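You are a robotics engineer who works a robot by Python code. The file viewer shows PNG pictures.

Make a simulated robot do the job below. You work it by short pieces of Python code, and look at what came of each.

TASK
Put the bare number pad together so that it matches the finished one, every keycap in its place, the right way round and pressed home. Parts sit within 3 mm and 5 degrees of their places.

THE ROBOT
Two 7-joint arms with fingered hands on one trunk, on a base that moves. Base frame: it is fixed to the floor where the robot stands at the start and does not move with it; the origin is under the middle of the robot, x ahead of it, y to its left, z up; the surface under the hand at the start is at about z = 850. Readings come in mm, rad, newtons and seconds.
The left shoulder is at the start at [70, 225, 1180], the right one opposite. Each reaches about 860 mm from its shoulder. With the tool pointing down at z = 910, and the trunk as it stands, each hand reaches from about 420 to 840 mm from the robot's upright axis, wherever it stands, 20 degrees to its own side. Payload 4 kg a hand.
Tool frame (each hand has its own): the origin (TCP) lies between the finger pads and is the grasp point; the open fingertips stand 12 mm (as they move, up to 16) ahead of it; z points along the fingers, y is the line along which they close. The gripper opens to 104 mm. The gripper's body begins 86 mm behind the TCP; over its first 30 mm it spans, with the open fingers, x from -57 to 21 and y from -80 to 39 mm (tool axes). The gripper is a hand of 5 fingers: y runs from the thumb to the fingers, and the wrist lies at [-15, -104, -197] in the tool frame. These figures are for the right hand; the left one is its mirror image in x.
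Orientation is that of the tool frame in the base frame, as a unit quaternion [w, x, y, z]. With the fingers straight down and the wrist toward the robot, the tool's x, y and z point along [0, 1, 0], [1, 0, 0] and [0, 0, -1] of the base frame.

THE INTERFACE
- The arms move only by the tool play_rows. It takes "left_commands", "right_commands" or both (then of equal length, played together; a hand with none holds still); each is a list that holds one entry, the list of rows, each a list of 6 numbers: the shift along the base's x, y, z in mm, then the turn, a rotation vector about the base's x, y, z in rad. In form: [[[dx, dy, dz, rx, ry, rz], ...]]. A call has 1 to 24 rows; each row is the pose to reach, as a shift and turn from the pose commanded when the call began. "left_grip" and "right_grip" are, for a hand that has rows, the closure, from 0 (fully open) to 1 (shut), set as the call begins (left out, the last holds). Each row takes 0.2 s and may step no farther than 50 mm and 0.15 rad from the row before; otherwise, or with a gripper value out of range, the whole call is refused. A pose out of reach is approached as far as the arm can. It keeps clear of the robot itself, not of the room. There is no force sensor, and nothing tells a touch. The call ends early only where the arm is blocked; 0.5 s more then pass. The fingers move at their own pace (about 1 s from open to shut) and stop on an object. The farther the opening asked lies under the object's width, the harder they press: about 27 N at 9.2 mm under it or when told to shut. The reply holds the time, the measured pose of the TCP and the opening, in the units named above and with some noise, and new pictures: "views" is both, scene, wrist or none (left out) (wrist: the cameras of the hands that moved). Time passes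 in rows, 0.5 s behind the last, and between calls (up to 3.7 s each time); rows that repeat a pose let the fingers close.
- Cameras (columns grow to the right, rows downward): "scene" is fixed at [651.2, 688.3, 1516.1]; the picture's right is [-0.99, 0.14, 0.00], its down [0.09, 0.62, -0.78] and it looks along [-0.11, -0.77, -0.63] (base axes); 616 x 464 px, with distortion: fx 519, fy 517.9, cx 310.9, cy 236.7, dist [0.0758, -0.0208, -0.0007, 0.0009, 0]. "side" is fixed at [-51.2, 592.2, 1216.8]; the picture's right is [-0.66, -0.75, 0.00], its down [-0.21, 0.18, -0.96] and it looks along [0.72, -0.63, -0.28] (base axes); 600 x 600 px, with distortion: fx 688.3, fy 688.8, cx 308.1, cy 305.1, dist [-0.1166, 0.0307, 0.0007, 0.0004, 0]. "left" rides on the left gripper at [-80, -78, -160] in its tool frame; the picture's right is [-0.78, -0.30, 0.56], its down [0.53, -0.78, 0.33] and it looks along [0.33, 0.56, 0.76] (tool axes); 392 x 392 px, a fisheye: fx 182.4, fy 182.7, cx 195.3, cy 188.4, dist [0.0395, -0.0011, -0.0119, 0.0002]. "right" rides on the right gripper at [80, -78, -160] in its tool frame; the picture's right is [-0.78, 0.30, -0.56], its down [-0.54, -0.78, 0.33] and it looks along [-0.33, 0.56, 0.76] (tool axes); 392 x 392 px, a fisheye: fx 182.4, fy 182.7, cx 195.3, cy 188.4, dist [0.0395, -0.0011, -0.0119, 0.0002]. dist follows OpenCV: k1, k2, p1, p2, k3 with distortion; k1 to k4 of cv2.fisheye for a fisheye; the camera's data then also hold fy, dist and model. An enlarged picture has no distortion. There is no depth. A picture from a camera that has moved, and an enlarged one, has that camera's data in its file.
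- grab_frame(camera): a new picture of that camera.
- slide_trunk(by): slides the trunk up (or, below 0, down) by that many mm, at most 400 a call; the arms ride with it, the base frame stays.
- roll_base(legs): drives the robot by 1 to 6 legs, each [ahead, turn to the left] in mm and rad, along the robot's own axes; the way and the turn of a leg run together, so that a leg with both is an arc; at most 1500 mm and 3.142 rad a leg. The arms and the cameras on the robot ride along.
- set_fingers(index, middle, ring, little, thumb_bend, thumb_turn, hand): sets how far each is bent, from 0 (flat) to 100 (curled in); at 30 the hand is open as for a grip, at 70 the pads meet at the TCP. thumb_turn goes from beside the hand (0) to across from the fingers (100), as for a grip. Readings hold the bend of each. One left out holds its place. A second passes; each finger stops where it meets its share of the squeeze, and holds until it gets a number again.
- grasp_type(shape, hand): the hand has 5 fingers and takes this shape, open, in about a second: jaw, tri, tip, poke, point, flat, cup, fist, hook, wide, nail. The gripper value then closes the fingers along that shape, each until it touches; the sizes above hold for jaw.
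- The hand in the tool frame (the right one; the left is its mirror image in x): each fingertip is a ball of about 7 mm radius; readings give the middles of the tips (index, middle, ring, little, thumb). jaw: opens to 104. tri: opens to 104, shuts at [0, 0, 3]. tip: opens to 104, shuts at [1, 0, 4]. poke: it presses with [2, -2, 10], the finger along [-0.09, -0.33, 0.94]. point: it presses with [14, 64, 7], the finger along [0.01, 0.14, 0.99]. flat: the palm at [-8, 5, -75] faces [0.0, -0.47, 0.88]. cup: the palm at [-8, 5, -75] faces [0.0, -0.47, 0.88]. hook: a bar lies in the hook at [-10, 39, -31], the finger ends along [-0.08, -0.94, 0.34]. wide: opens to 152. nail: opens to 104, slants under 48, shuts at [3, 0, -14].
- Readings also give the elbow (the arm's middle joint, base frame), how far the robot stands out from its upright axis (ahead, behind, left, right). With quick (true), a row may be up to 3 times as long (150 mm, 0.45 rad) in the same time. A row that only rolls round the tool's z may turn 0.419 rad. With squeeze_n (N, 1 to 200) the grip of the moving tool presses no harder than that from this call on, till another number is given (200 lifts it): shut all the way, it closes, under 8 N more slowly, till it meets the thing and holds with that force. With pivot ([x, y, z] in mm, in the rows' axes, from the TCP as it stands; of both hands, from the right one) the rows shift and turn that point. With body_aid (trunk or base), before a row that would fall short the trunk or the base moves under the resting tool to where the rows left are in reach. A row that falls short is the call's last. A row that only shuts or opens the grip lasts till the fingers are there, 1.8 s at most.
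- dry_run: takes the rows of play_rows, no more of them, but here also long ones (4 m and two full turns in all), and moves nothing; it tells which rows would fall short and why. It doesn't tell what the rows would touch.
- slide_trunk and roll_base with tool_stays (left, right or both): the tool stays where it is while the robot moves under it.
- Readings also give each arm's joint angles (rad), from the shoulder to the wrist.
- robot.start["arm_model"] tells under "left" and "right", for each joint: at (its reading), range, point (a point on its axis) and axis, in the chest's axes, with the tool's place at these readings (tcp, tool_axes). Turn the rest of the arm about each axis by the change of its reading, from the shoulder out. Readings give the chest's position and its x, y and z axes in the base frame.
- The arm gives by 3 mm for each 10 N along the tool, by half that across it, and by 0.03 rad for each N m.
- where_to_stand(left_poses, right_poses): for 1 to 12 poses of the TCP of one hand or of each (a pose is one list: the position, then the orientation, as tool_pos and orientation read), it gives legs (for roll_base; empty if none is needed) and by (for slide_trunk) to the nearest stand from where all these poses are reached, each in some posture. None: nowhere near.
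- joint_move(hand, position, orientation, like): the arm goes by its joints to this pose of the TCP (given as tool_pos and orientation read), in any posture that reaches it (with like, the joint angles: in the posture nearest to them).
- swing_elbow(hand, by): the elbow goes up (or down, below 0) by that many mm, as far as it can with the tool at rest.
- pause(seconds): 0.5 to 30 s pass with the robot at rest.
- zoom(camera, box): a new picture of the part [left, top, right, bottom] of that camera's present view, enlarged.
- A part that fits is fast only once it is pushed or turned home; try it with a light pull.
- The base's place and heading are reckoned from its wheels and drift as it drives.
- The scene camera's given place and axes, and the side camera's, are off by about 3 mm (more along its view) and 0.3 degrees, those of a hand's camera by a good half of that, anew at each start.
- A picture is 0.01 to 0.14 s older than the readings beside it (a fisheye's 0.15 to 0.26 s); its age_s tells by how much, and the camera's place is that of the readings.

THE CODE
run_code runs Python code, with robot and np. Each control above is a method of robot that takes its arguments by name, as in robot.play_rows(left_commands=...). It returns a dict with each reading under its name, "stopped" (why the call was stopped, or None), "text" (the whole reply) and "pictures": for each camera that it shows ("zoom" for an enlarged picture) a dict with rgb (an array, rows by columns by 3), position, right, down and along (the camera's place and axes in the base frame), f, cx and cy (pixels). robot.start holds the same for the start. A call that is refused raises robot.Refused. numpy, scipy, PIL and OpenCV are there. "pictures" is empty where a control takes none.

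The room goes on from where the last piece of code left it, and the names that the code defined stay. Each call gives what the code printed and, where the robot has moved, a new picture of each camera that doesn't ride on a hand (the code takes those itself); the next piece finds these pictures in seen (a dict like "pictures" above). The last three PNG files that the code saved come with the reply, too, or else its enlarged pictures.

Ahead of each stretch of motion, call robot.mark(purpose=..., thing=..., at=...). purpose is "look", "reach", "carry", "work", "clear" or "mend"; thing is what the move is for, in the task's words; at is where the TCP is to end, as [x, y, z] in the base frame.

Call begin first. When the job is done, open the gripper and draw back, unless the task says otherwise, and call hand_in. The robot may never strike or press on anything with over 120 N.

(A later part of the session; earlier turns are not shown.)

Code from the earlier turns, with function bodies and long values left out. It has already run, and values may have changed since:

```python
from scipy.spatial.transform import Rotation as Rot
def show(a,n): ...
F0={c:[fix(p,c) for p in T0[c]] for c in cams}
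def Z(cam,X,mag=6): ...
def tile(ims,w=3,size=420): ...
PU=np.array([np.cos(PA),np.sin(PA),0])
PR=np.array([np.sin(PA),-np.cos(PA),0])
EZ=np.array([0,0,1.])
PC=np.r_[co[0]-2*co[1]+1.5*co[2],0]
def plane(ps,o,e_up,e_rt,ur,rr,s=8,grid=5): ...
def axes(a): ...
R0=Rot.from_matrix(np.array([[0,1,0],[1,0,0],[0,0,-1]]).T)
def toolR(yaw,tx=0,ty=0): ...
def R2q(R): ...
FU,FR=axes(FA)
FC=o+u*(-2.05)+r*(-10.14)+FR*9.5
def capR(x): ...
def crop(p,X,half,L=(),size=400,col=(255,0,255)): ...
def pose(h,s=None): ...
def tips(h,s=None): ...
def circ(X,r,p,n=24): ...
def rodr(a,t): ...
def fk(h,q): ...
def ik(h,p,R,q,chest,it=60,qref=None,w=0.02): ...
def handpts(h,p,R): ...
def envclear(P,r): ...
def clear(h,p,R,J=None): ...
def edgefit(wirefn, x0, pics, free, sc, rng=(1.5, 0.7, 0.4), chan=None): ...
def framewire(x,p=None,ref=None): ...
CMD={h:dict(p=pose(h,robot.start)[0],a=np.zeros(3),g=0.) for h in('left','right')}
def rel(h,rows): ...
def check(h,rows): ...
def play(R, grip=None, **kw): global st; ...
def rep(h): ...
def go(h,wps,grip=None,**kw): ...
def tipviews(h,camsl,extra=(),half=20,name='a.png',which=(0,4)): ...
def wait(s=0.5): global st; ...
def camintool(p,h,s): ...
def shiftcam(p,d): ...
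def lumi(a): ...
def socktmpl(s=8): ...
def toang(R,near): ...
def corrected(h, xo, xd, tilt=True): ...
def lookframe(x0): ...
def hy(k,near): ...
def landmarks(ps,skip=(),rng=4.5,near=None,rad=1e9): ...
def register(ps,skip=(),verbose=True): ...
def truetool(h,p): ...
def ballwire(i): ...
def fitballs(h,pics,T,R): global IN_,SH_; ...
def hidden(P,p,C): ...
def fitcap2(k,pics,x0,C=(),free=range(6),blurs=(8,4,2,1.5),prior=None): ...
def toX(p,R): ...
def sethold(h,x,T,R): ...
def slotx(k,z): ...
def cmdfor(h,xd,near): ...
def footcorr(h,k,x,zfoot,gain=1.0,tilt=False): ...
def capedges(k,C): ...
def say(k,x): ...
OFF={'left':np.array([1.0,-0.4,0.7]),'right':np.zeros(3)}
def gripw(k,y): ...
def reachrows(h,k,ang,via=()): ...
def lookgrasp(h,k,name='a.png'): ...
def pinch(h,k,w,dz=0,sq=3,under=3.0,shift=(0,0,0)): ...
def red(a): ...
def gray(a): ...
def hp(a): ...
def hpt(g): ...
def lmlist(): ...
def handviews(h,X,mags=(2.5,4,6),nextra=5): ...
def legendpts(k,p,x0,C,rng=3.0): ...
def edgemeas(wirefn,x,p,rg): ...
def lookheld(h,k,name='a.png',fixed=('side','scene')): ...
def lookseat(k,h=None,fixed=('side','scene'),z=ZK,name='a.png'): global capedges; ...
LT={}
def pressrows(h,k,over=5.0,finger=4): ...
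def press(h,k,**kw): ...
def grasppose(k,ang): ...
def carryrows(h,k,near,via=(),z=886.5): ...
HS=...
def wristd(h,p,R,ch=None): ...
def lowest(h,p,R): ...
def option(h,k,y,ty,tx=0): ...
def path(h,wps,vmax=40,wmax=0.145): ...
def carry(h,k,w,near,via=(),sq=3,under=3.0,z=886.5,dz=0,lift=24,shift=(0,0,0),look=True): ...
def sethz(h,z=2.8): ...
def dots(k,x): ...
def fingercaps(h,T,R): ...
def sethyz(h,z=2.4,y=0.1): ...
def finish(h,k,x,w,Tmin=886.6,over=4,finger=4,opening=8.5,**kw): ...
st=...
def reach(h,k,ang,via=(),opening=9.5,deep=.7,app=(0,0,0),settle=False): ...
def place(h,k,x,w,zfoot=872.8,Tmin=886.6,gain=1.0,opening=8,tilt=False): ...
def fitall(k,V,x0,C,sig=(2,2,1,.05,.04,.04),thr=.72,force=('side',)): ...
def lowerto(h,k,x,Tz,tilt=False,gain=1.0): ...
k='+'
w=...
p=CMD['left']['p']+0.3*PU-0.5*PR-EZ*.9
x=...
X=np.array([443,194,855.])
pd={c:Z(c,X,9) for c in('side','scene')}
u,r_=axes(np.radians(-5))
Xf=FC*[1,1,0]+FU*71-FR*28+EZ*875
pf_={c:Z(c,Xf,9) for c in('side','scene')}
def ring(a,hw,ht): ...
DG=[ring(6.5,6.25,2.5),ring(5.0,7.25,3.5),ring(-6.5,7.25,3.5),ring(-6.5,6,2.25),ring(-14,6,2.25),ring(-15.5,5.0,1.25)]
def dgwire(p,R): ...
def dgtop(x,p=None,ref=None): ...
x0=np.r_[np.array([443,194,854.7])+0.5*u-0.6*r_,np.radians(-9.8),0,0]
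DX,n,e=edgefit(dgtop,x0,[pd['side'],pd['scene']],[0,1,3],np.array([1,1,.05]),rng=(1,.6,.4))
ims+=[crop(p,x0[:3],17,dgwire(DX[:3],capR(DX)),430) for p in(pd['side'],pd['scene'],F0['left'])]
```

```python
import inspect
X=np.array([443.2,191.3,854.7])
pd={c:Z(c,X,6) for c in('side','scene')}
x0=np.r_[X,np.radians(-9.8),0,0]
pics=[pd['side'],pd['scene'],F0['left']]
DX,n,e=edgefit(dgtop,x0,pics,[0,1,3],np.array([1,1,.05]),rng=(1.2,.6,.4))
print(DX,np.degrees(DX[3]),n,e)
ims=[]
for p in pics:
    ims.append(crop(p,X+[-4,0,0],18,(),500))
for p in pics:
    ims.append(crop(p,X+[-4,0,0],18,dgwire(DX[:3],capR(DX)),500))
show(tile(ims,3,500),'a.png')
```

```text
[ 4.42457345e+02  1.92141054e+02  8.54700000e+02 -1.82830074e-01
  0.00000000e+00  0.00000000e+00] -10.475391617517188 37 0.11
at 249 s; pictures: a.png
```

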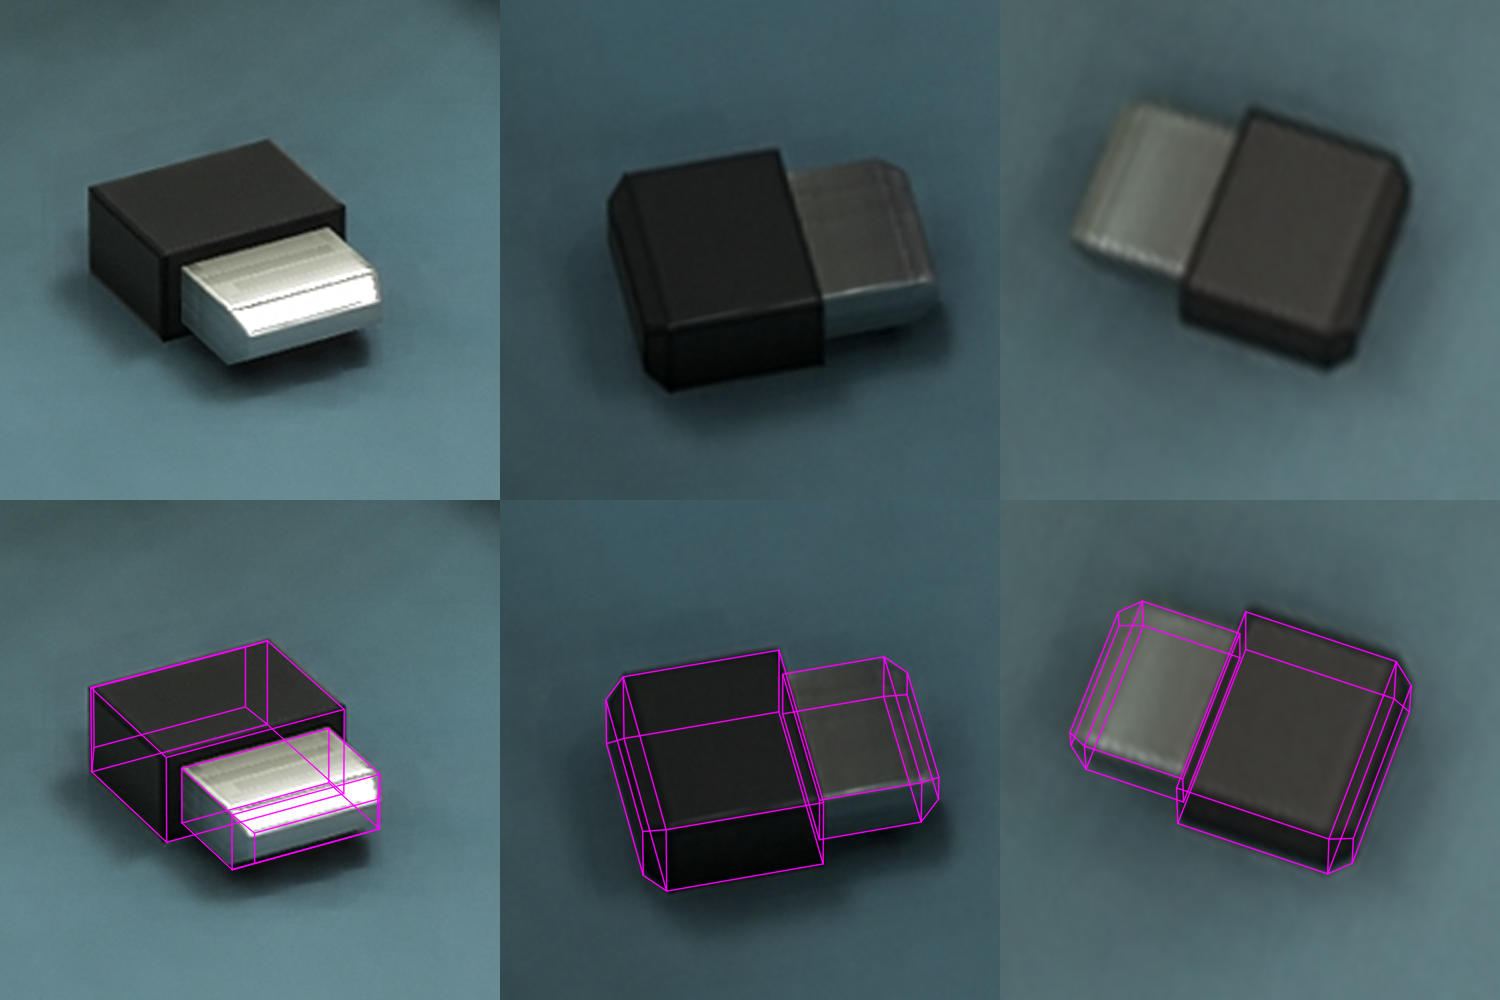

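```python
SD=np.r_[PC[:2],0]+PU*71+PR*-28+EZ*867.5; SDF=np.r_[FC[:2],0]+FU*71+FR*-28+EZ*874
SK=np.r_[PC[:2],0]+PU*71+PR*30+EZ*872; SKF=np.r_[FC[:2],0]+FU*71+FR*30+EZ*875
print(PC,FC,SD,SDF)
ims=[]
for X in(SD,SDF,SK,SKF):
    for c in('side','scene'):
        ims.append(crop(Z(c,X,6),X,20,(),400))
    ims.append(crop(F0['left'],X,20,(),400)); ims.append(crop(F0['right'],X,20,(),400))
show(tile(ims,4,400),'a.png')
a=robot.grab_frame(camera='scene')['pictures']['scene']['rgb']; b=robot.grab_frame(camera='side')['pictures']['side']['rgb']
show(tile([a,b],2,800),'b.png')
```

```text
[470.81566813 -77.93923567   0.        ] [491.91026508  88.84483117 879.14      ] [544.10221843 -56.63004642 867.5       ] [565.50839531 109.05164257 874.        ]
at 249 s; pictures: a.png, b.png
```

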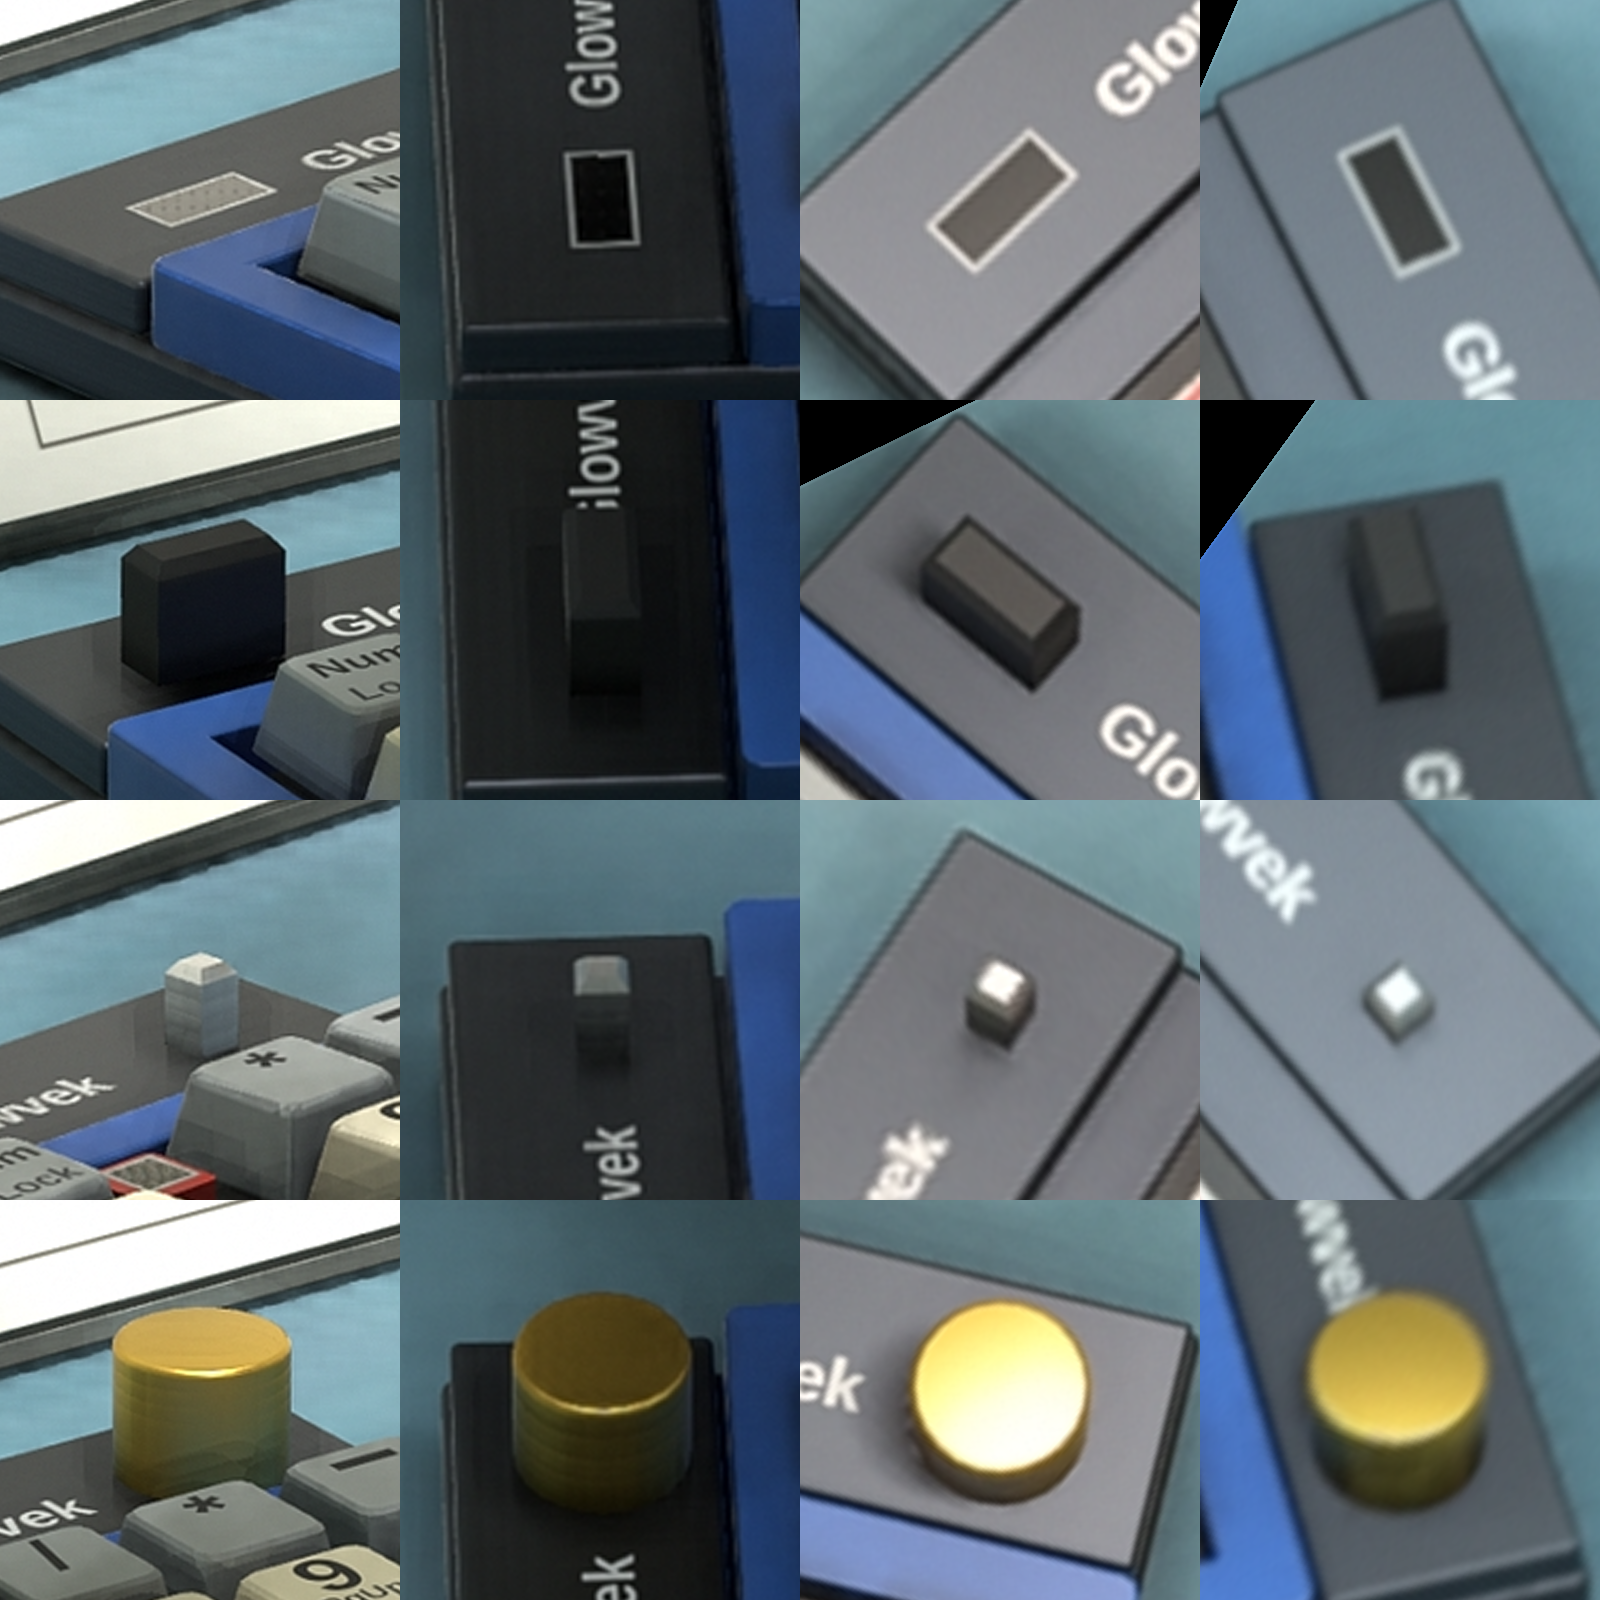

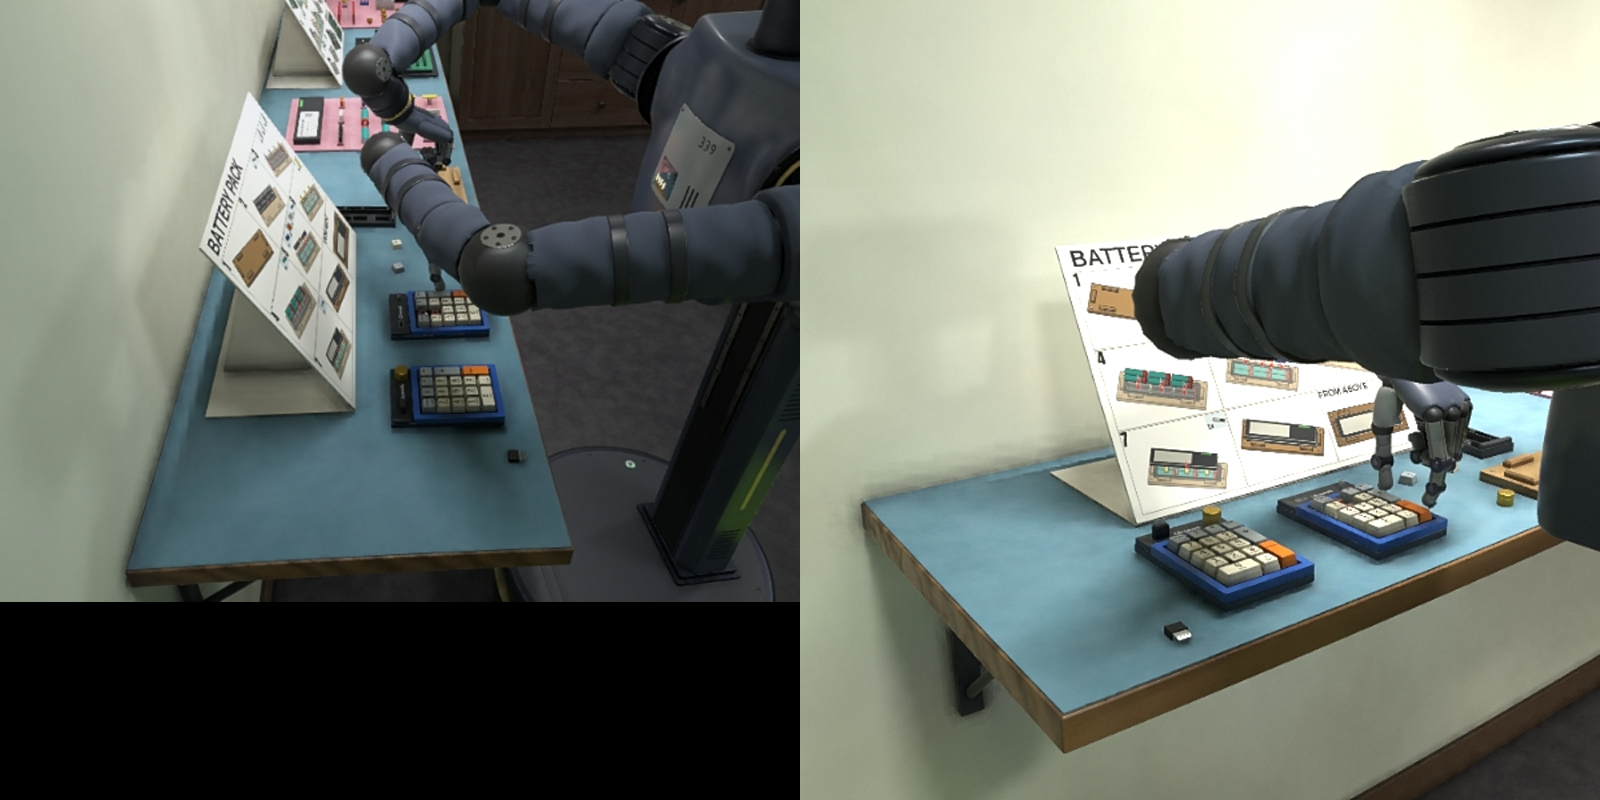

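```python
pS={c:Z(c,SD,6) for c in('side','scene')}
def sockw(x,p=None,ref=None):
    R=Rot.from_euler('z',x[3]); c=[R.apply([a*x[4],b*x[5],0])+x[:3] for a,b in((1,1),(1,-1),(-1,-1),(-1,1))]
    return [(c[i],c[(i+1)%4]) for i in range(4)]
O=np.r_[PC[:2],867.5]
ims=[plane(p,O,PU,PR,(63,79),(-38,-18),25,1) for p in(pS['side'],pS['scene'],F0['left'],F0['right'])]
show(tile(ims,2,700),'a.png')
xs,n,e=edgefit(sockw,np.r_[SD,np.radians(-5.31),3.3,7.0],[pS['side'],pS['scene'],F0['left'],F0['right']],[0,1,2,4,5],np.ones(5),rng=(.5,.3))
print(xs,n,e,(xs[:3]-O)@PU,(xs[:3]-O)@PR)
```

```text
[ 5.44378867e+02 -5.67966127e+01  8.67520910e+02 -9.26769833e-02
  3.26389952e+00  6.44980263e+00] 40 0.04 71.29087652150135 -27.85975079053429
at 249 s; pictures: a.png
```

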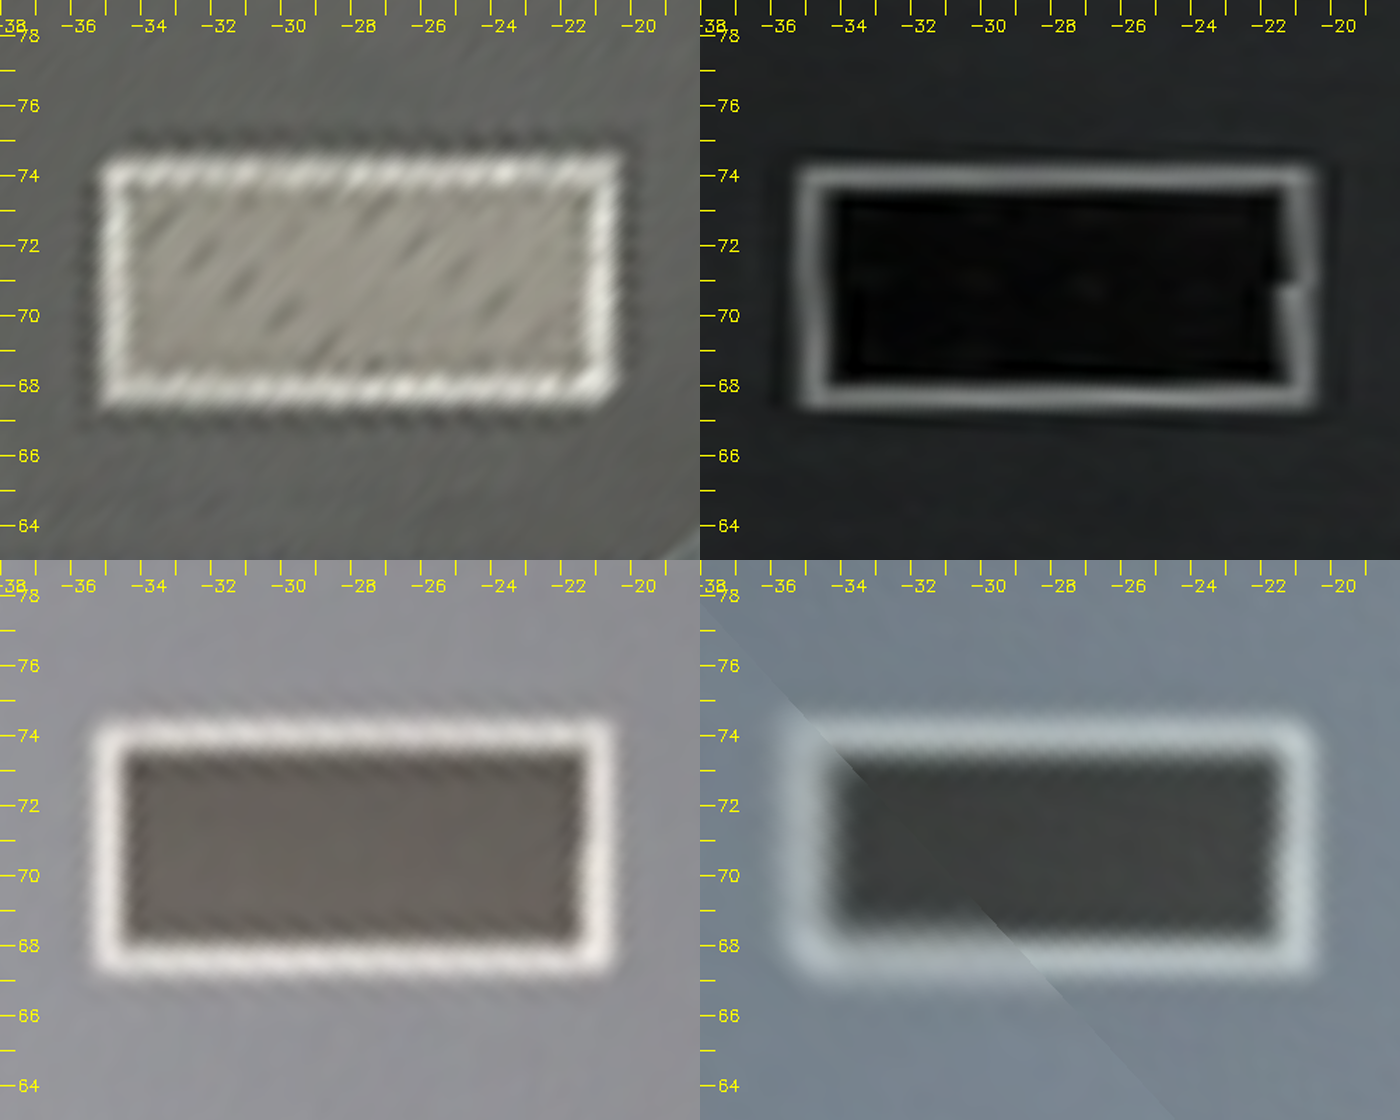

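```python
SD=O+PU*70.85+PR*-27.9
print(SD)
print(np.array(st['left_fingertips'])); print(np.array(st['right_fingertips']))
print(HS.round(1))
print(R0.as_matrix())
for ty in(-30,-35,-38,-42,-45,-50,45,52,60):
    R=toolR(-100.5,0,ty); P,r=handpts('left',np.zeros(3),R)
    print(ty,'tool z',R.apply([0,0,1]).round(2),'wrist',R.apply([15,-104,-197]).round(0),'cam',R.apply([-80,-78,-160]).round(0),'low',lowest('left',np.zeros(3),R).round(1),(P[:,2]-r)[[0,1,17,18]].round(1))
```

```text
[543.9436077  -56.71573562 867.5       ]
[[ -0.1  28.3   3.8]
 [  9.1  -3.8 -46.6]
 [ 25.1  -6.5 -55.9]
 [ 36.9  -7.9 -62.2]
 [  0.5 -29.1   2.5]]
[[ -0.6  20.3   4. ]
 [ -8.3  -3.9 -47. ]
 [-25.1  -7.2 -54.8]
 [-37.   -8.1 -62. ]
 [  0.3 -20.1   3.1]]
[[   1.   19.    4.    7.]
 [   3.   26.  -12.    8.]
 [   8.   34.  -35.    9.]
 [  13.   30.  -85.   11.]
 [  10.   33.  -60.    9.]
 [ -10.   33.  -30.    9.]
 [ -28.   30.  -38.    9.]
 [ -47.   26.  -48.    9.]
 [  -9.    8.  -25.    8.]
 [ -26.    4.  -33.    8.]
 [ -42.    0.  -40.    8.]
 [  -8.   30.  -88.   11.]
 [ -28.   28.  -90.   11.]
 [ -47.   26.  -92.   11.]
 [ -47.   26.  -70.   10.]
 [   5.  -20. -118.   18.]
 [ -40.  -20. -118.   18.]
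 [   0.  -20.    3.    8.]
 [   0.  -27.  -15.    9.]
 [   0.  -35.  -50.   12.]
 [   0.  -35.  -85.   18.]
 [ -15.  -65. -145.   40.]
 [ -15. -104. -197.   48.]
 [  85.  -87. -172.   26.]
 [  13.   33.  -70.   10.]
 [  -8.   35.  -70.   10.]
 [ -28.   31.  -72.   10.]
 [ -46.   22.  -72.   10.]
 [ -10.   34.  -26.    9.]
 [ -28.   30.  -30.    9.]
 [ -44.   20.  -38.    9.]
 [ -40.    0.  -38.    8.]
 [ -15.    5. -100.   16.]
 [  10.    5.  -98.   14.]
 [ -42.    0.  -98.   15.]]
[[ 0.  1.  0.]
 [ 1.  0.  0.]
 [ 0.  0. -1.]]
-30 tool z [-0.49  0.09 -0.87] wrist [129.  82. 163.] cam [ 25.  75. 179.] low 1.9 [-10.    3.9 -10.6   4. ]
-35 tool z [-0.56  0.1  -0.82] wrist [142.  79. 153.] cam [ 40.  72. 177.] low -3.1 [ -9.7   3.6 -10.5   3.3]
-38 tool z [-0.61  0.11 -0.79] wrist [150.  78. 146.] cam [ 49.  70. 175.] low -6.1 [ -9.5   3.3 -10.4   2.8]
-42 tool z [-0.66  0.12 -0.74] wrist [160.  76. 136.] cam [ 61.  68. 172.] low -10.2 [ -9.3   2.9 -10.2   2.1]
-45 tool z [-0.7   0.13 -0.71] wrist [166.  75. 129.] cam [ 70.  66. 170.] low -13.2 [ -9.1   2.6 -10.1   1.6]
-50 tool z [-0.75  0.14 -0.64] wrist [177.  73. 115.] cam [ 84.  64. 164.] low -18.3 [-8.8  2.  -9.9  0.6]
45 tool z [ 0.7  -0.13 -0.71] wrist [-108.  126.  150.] cam [-153.  108.   57.] low 10.1 [-10.5  -1.6 -10.1   1.6]
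52 tool z [ 0.77 -0.14 -0.62] wrist [-125.  129.  133.] cam [-158.  109.   35.] low 6.2 [-10.3  -3.   -9.8   0.2]
60 tool z [ 0.85 -0.16 -0.5 ] wrist [-141.  132.  111.] cam [-161.  109.   11.] low -13.6 [-9.9 -4.6 -9.5 -1.5]
at 249 s; pictures: none, as the robot has not moved
```

```python
h='left'
dyaw=np.degrees(DX[3]); ED=capR(DX).apply([1,0,0])
aP=np.array([dyaw-90,0,-38.]); RP=toolR(*aP)
BM=DX[:3]+ED*1.5; 
TP=BM-RP.apply([0.2,0,3.3]); TP[2]=863.0
print('TP',TP,'ball',TP+RP.apply([0.2,0,3.3]))
pre=TP-OFF[h]+EZ*5.5
p=CMD[h]['p']; a=CMD[h]['a']
wps=[(p+[0,4,22],a,22),(np.array([445,150,925.]),aP),(pre+[0,-4,22],aP),(pre,aP,14)]
rows=path(h,wps); check(h,rows)
print(min(pp[2]+lowest(h,pp,toolR(*aa)) for pp,aa in rows[:-3]))
aI=np.array([-95.31,0,52.]); RI=toolR(*aI)
xD=toX(DX[:3],capR(DX))
rows2=rows+[]
import copy
sv=copy.deepcopy(CMD[h])
TI=SD+EZ*20-PU*8
r=robot.dry_run(left_commands=[rel(h,rows[1::2]+[rows[-1]]+[(pre+EZ*40,aP),(np.array([480,150,920.]),np.array([-98,0,-10.])),(np.array([510,60,925.]),np.array([-96,0,25.])),(TI+EZ*20,aI),(TI,aI),(TI-EZ*10,aI)])])
print(r['text'][:600]); print(clear(h,TI,RI))
print(st['left_elbow'] if 'left_elbow' in st else st.keys())
```

```text
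TP [445.77519023 191.5276011  863.        ] ball [443.93234465 191.86833372 860.27643222]
rows 17 sign 95 wall 221 every row is in reach
900.8553037227265
every row is in reach
left fingertips at the last pose, as now bent (base frame): [[537.0, -84.0, 875.0], [505.0, -48.0, 914.0], [508.0, -45.0, 932.0], [511.0, -45.0, 945.0], [541.0, -27.0, 876.0]]
(np.float64(68.98934468760517), np.float64(301.7568662099896))
[466.2, 150.6, 1103.0]
at 249 s; pictures: scene, side
```

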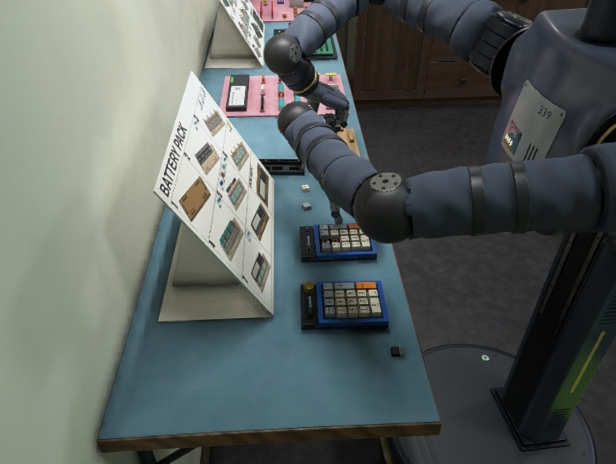

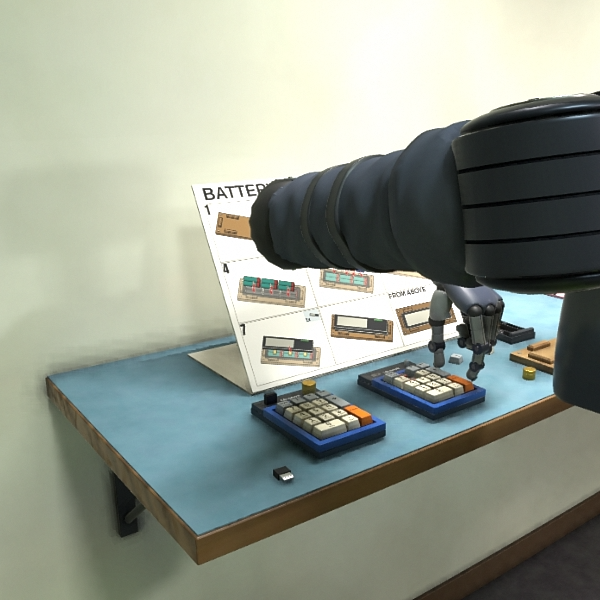

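```python
robot.mark(purpose='reach',thing='USB plug',at=(TP-OFF[h]).round().tolist())
go(h,wps,grip=23); wait()
def lookd(X,x=None,name='a.png',half=22):
    global PD
    V=handviews(h,X); T,R=truetool(h,V[2]); LT[h]=(T,R)
    PD={'hand':V,'side':Z('side',X,6),'scene':Z('scene',X,6)}
    print('true TCP',T.round(2),'off',(T-CMD[h]['p']).round(2),'rot',np.degrees((R*CMD[h]['R'].inv()).as_rotvec()).round(2))
    ft=np.array(st[h+'_fingertips']); B=[R.apply(ft[i])+T for i in(0,4)]
    ims=[]
    for p in(V[2],PD['side'],PD['scene']):
        ims.append(crop(p,X,half,(),520))
    for p in(V[2],PD['side'],PD['scene']):
        L=circ(B[0],6.6,p)+circ(B[1],7.8,p)
        if x is not None: L+=dgwire(x[:3],capR(x))
        ims.append(crop(p,X,half,L,520))
    show(tile(ims,3,520),name); return T,R,B
T,R,B=lookd(DX[:3]+[0,0,5],DX); print(B)
```

```text
left t 252.4 [446.5 192.4 867.1] err [1.3 1.3 0.1] [-0.03 -0.04  0.17] w 23.9 idx [-0.1 18.2  3.9] th [  0.6 -19.7   2.4]
reg n 7 [ 0.36 -1.81  0.29] [-0.01  0.02 -0.09] rms 0.01
true TCP [446.02 191.05 868.55] off [ 0.85 -0.08  1.55] rot [ 0.13 -0.23  0.1 ]
[array([440.31998454, 173.60113524, 865.48041028]), array([448.59180203, 210.61431486, 866.34734172])]
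at 253 s; pictures: scene, side, a.png
```

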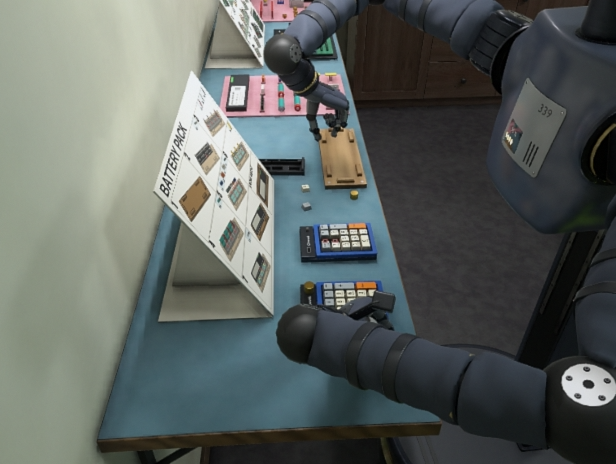

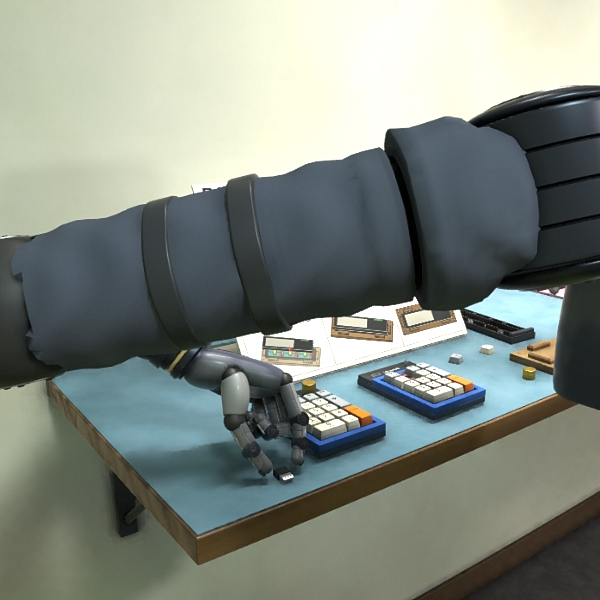

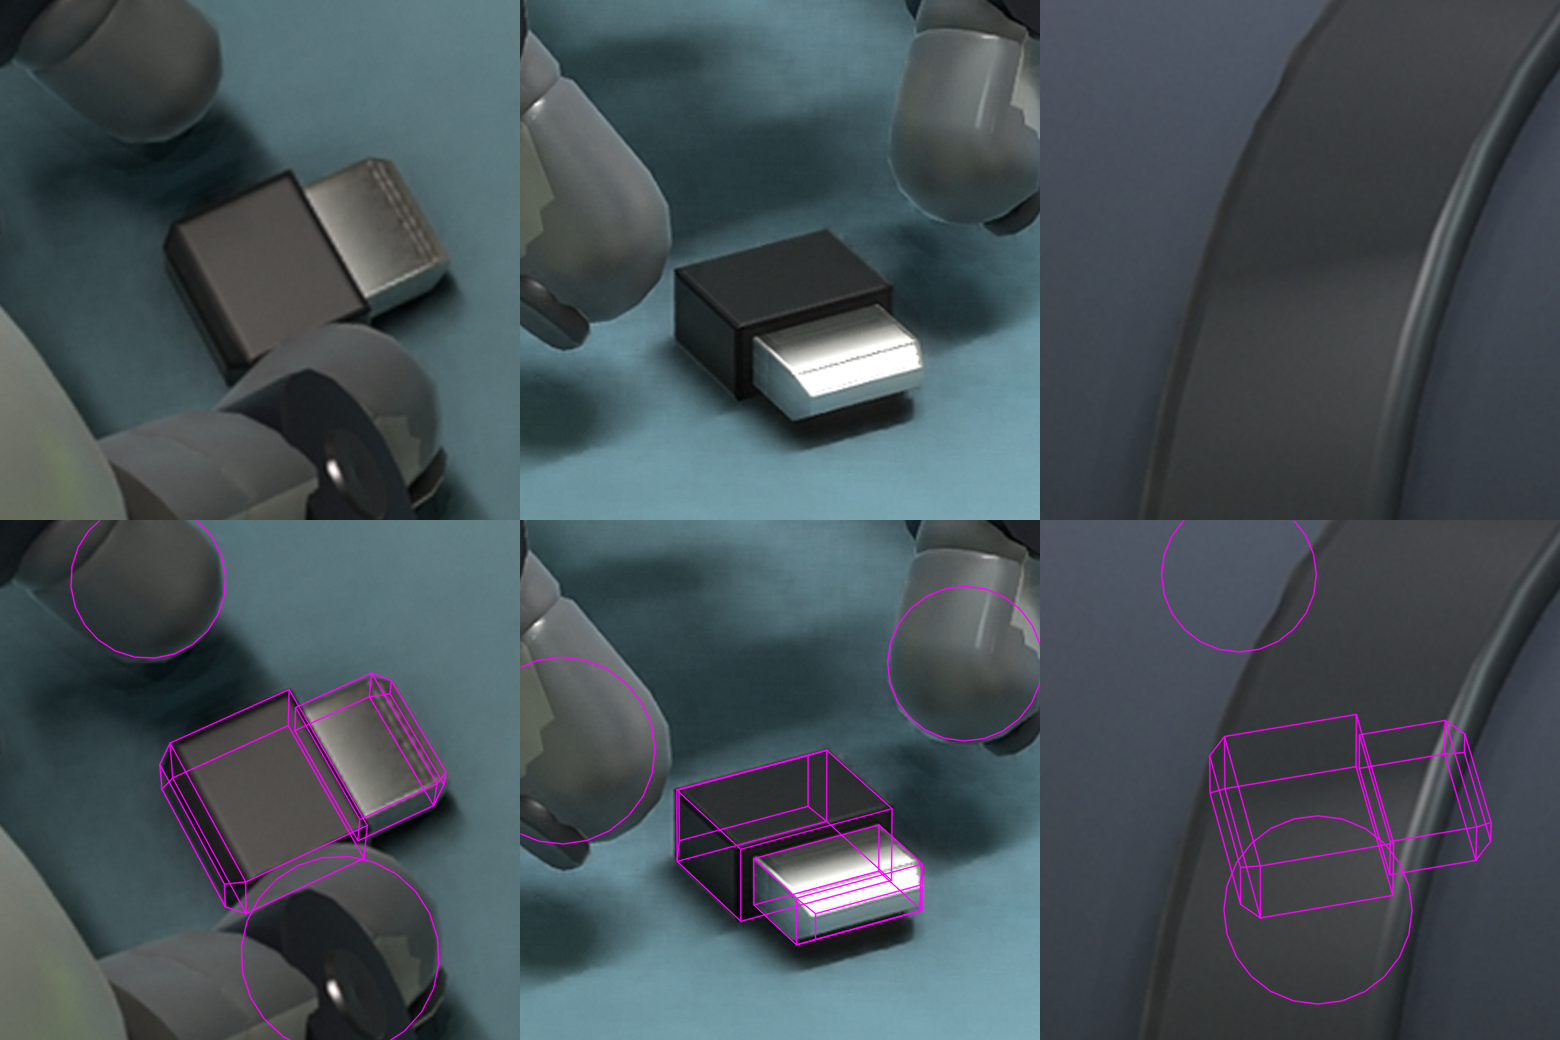

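```python
p=CMD[h]['p']-ED*0.7-EZ*6.4
robot.mark(purpose='reach',thing='USB plug',at=p.round().tolist())
go(h,[(p,None,4)])
go(h,[(p,None)],grip=11.5,squeeze_n=2); wait()
T,R,B=lookd(DX[:3]+[0,0,3],DX); print(B); rep(h)
```

```text
left t 253.6 [444.9 192.2 861.2] err [0.4 0.9 0.6] [-0.04 -0.14  0.17] w 24.2 idx [-0.1 18.2  3.9] th [ -1.2 -18.9   3.7]
left t 254.3 [445.  192.1 861.2] err [0.5 0.8 0.6] [-0.04 -0.14  0.17] w 18.2 idx [ 0.2 13.5  3.9] th [ -1.  -15.9   3.2]
reg n 5 [-1.34 -2.74  0.99] [-0.02 -0.07 -0.12] rms 0.02
true TCP [445.55 191.67 863.58] off [1.06 0.42 2.98] rot [ 0.23 -0.29  0.07]
[array([440.08801127, 180.07371051, 862.39058964]), array([447.55627742, 206.25678091, 862.14194328])]
left t 254.8 [444.9 192.4 860.7] err [0.4 1.1 0.1] [-0.04 -0.14  0.17] w 18.3 idx [-1.9 12.4  2.9] th [  0.4 -14.7   1.6]
at 255 s; pictures: scene, side, a.png
```

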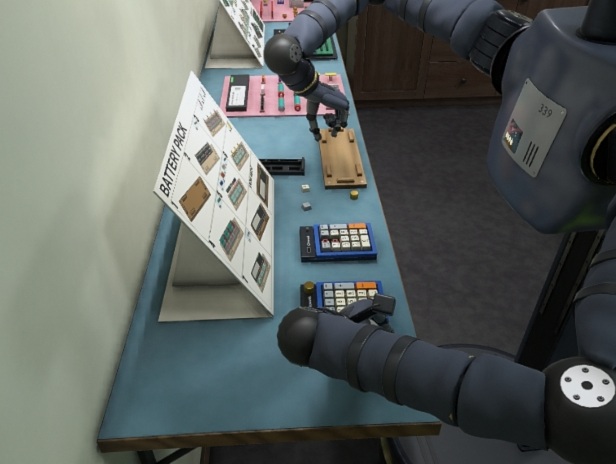

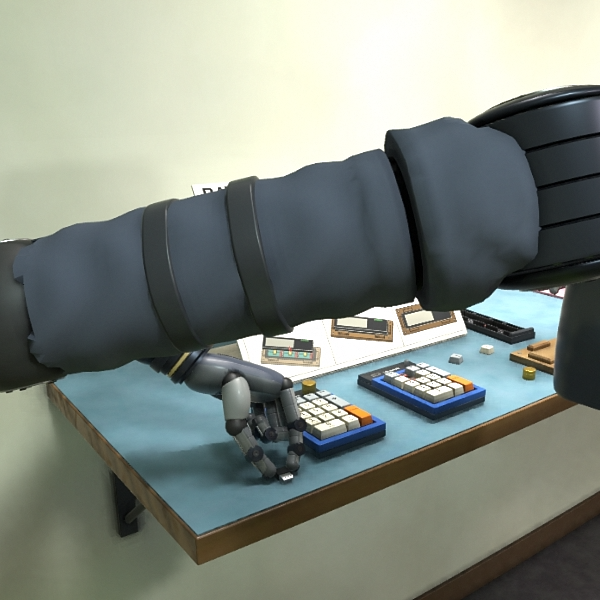

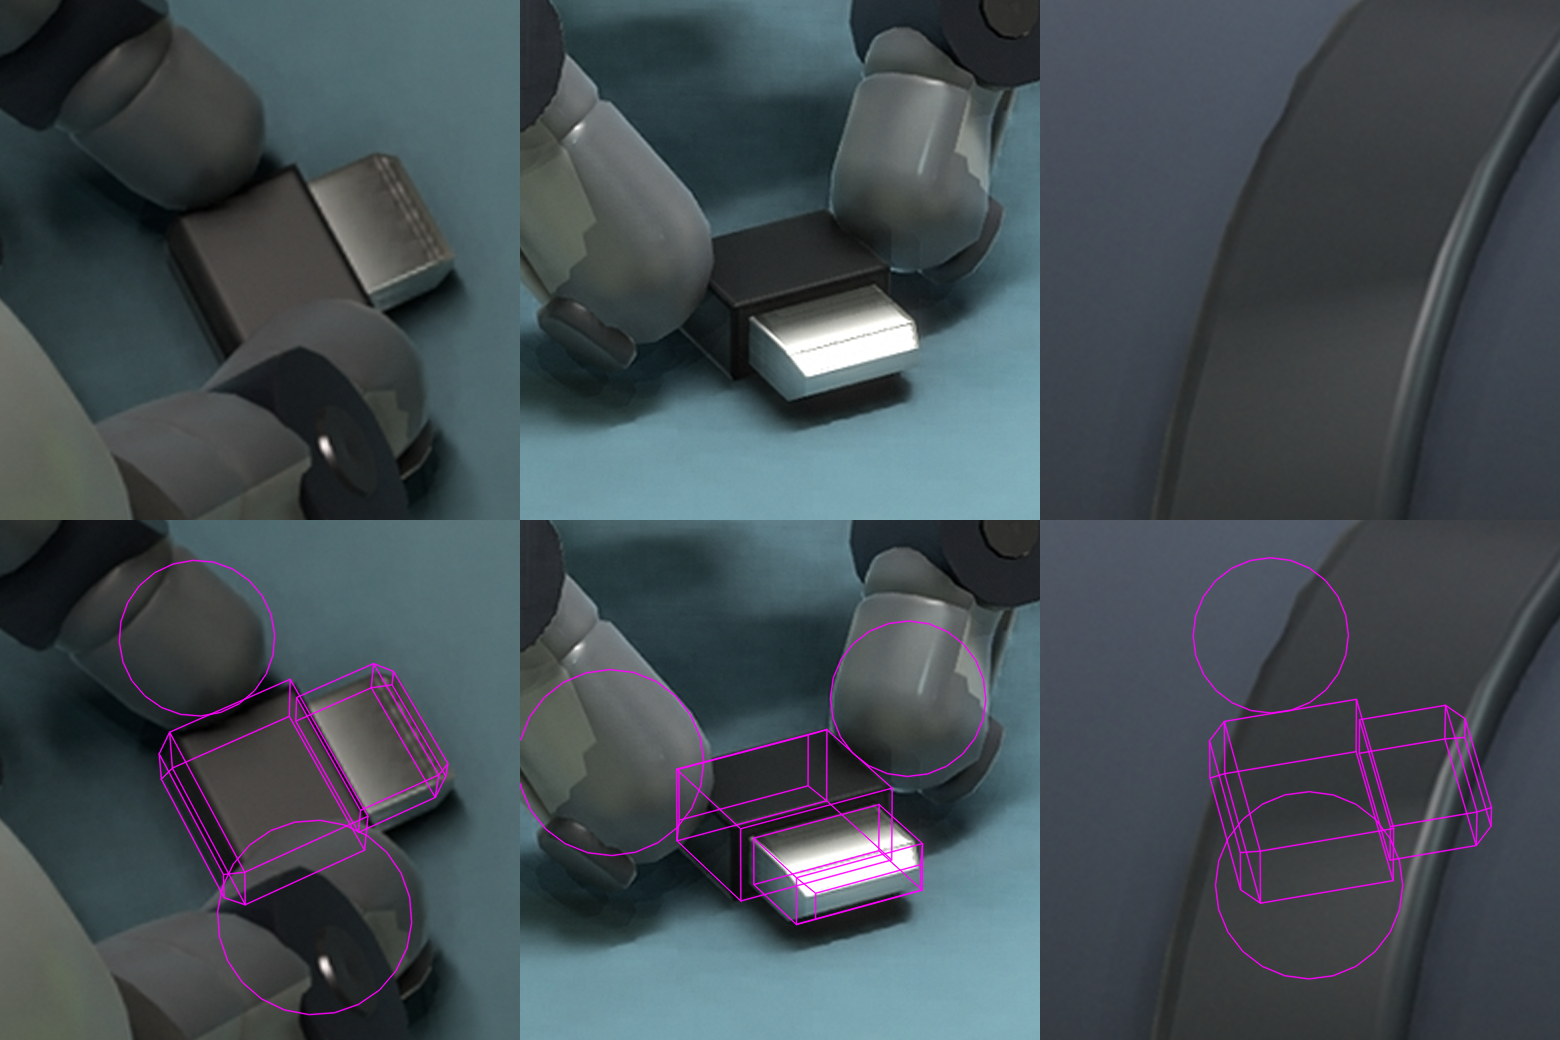

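```python
robot.mark(purpose='carry',thing='USB plug',at=(SD+EZ*12).round().tolist())
p=CMD[h]['p']
go(h,[(p+EZ*1.5,None,1),(p+EZ*10,None,4)]); wait()
T,R,B=lookd(DX[:3]+[0,0,9],DX+[0,0,8.5,0,0,0]); print(B); rep(h)
```

```text
left t 256.3 [445.1 192.4 871.1] err [0.6 1.1 0.5] [-0.04 -0.14  0.17] w 14.2 idx [-1.  11.5  4.4] th [ -0.3 -14.3   2.4]
reg n 7 [-0.55 -1.92  0.07] [-0.05  0.02 -0.1 ] rms 0.02
true TCP [445.71 191.01 872.31] off [ 1.23 -0.24  1.71] rot [ 0.09 -0.19  0.12]
[array([440.21464263, 180.33364859, 869.42105358]), array([446.24495997, 203.32427622, 869.34159282])]
left t 256.8 [445.1 192.5 871.1] err [0.6 1.2 0.5] [-0.04 -0.14  0.17] w 8.0 idx [-1.  11.5  4.4] th [  0.5 -12.2   3.4]
at 257 s; pictures: scene, side, a.png
```

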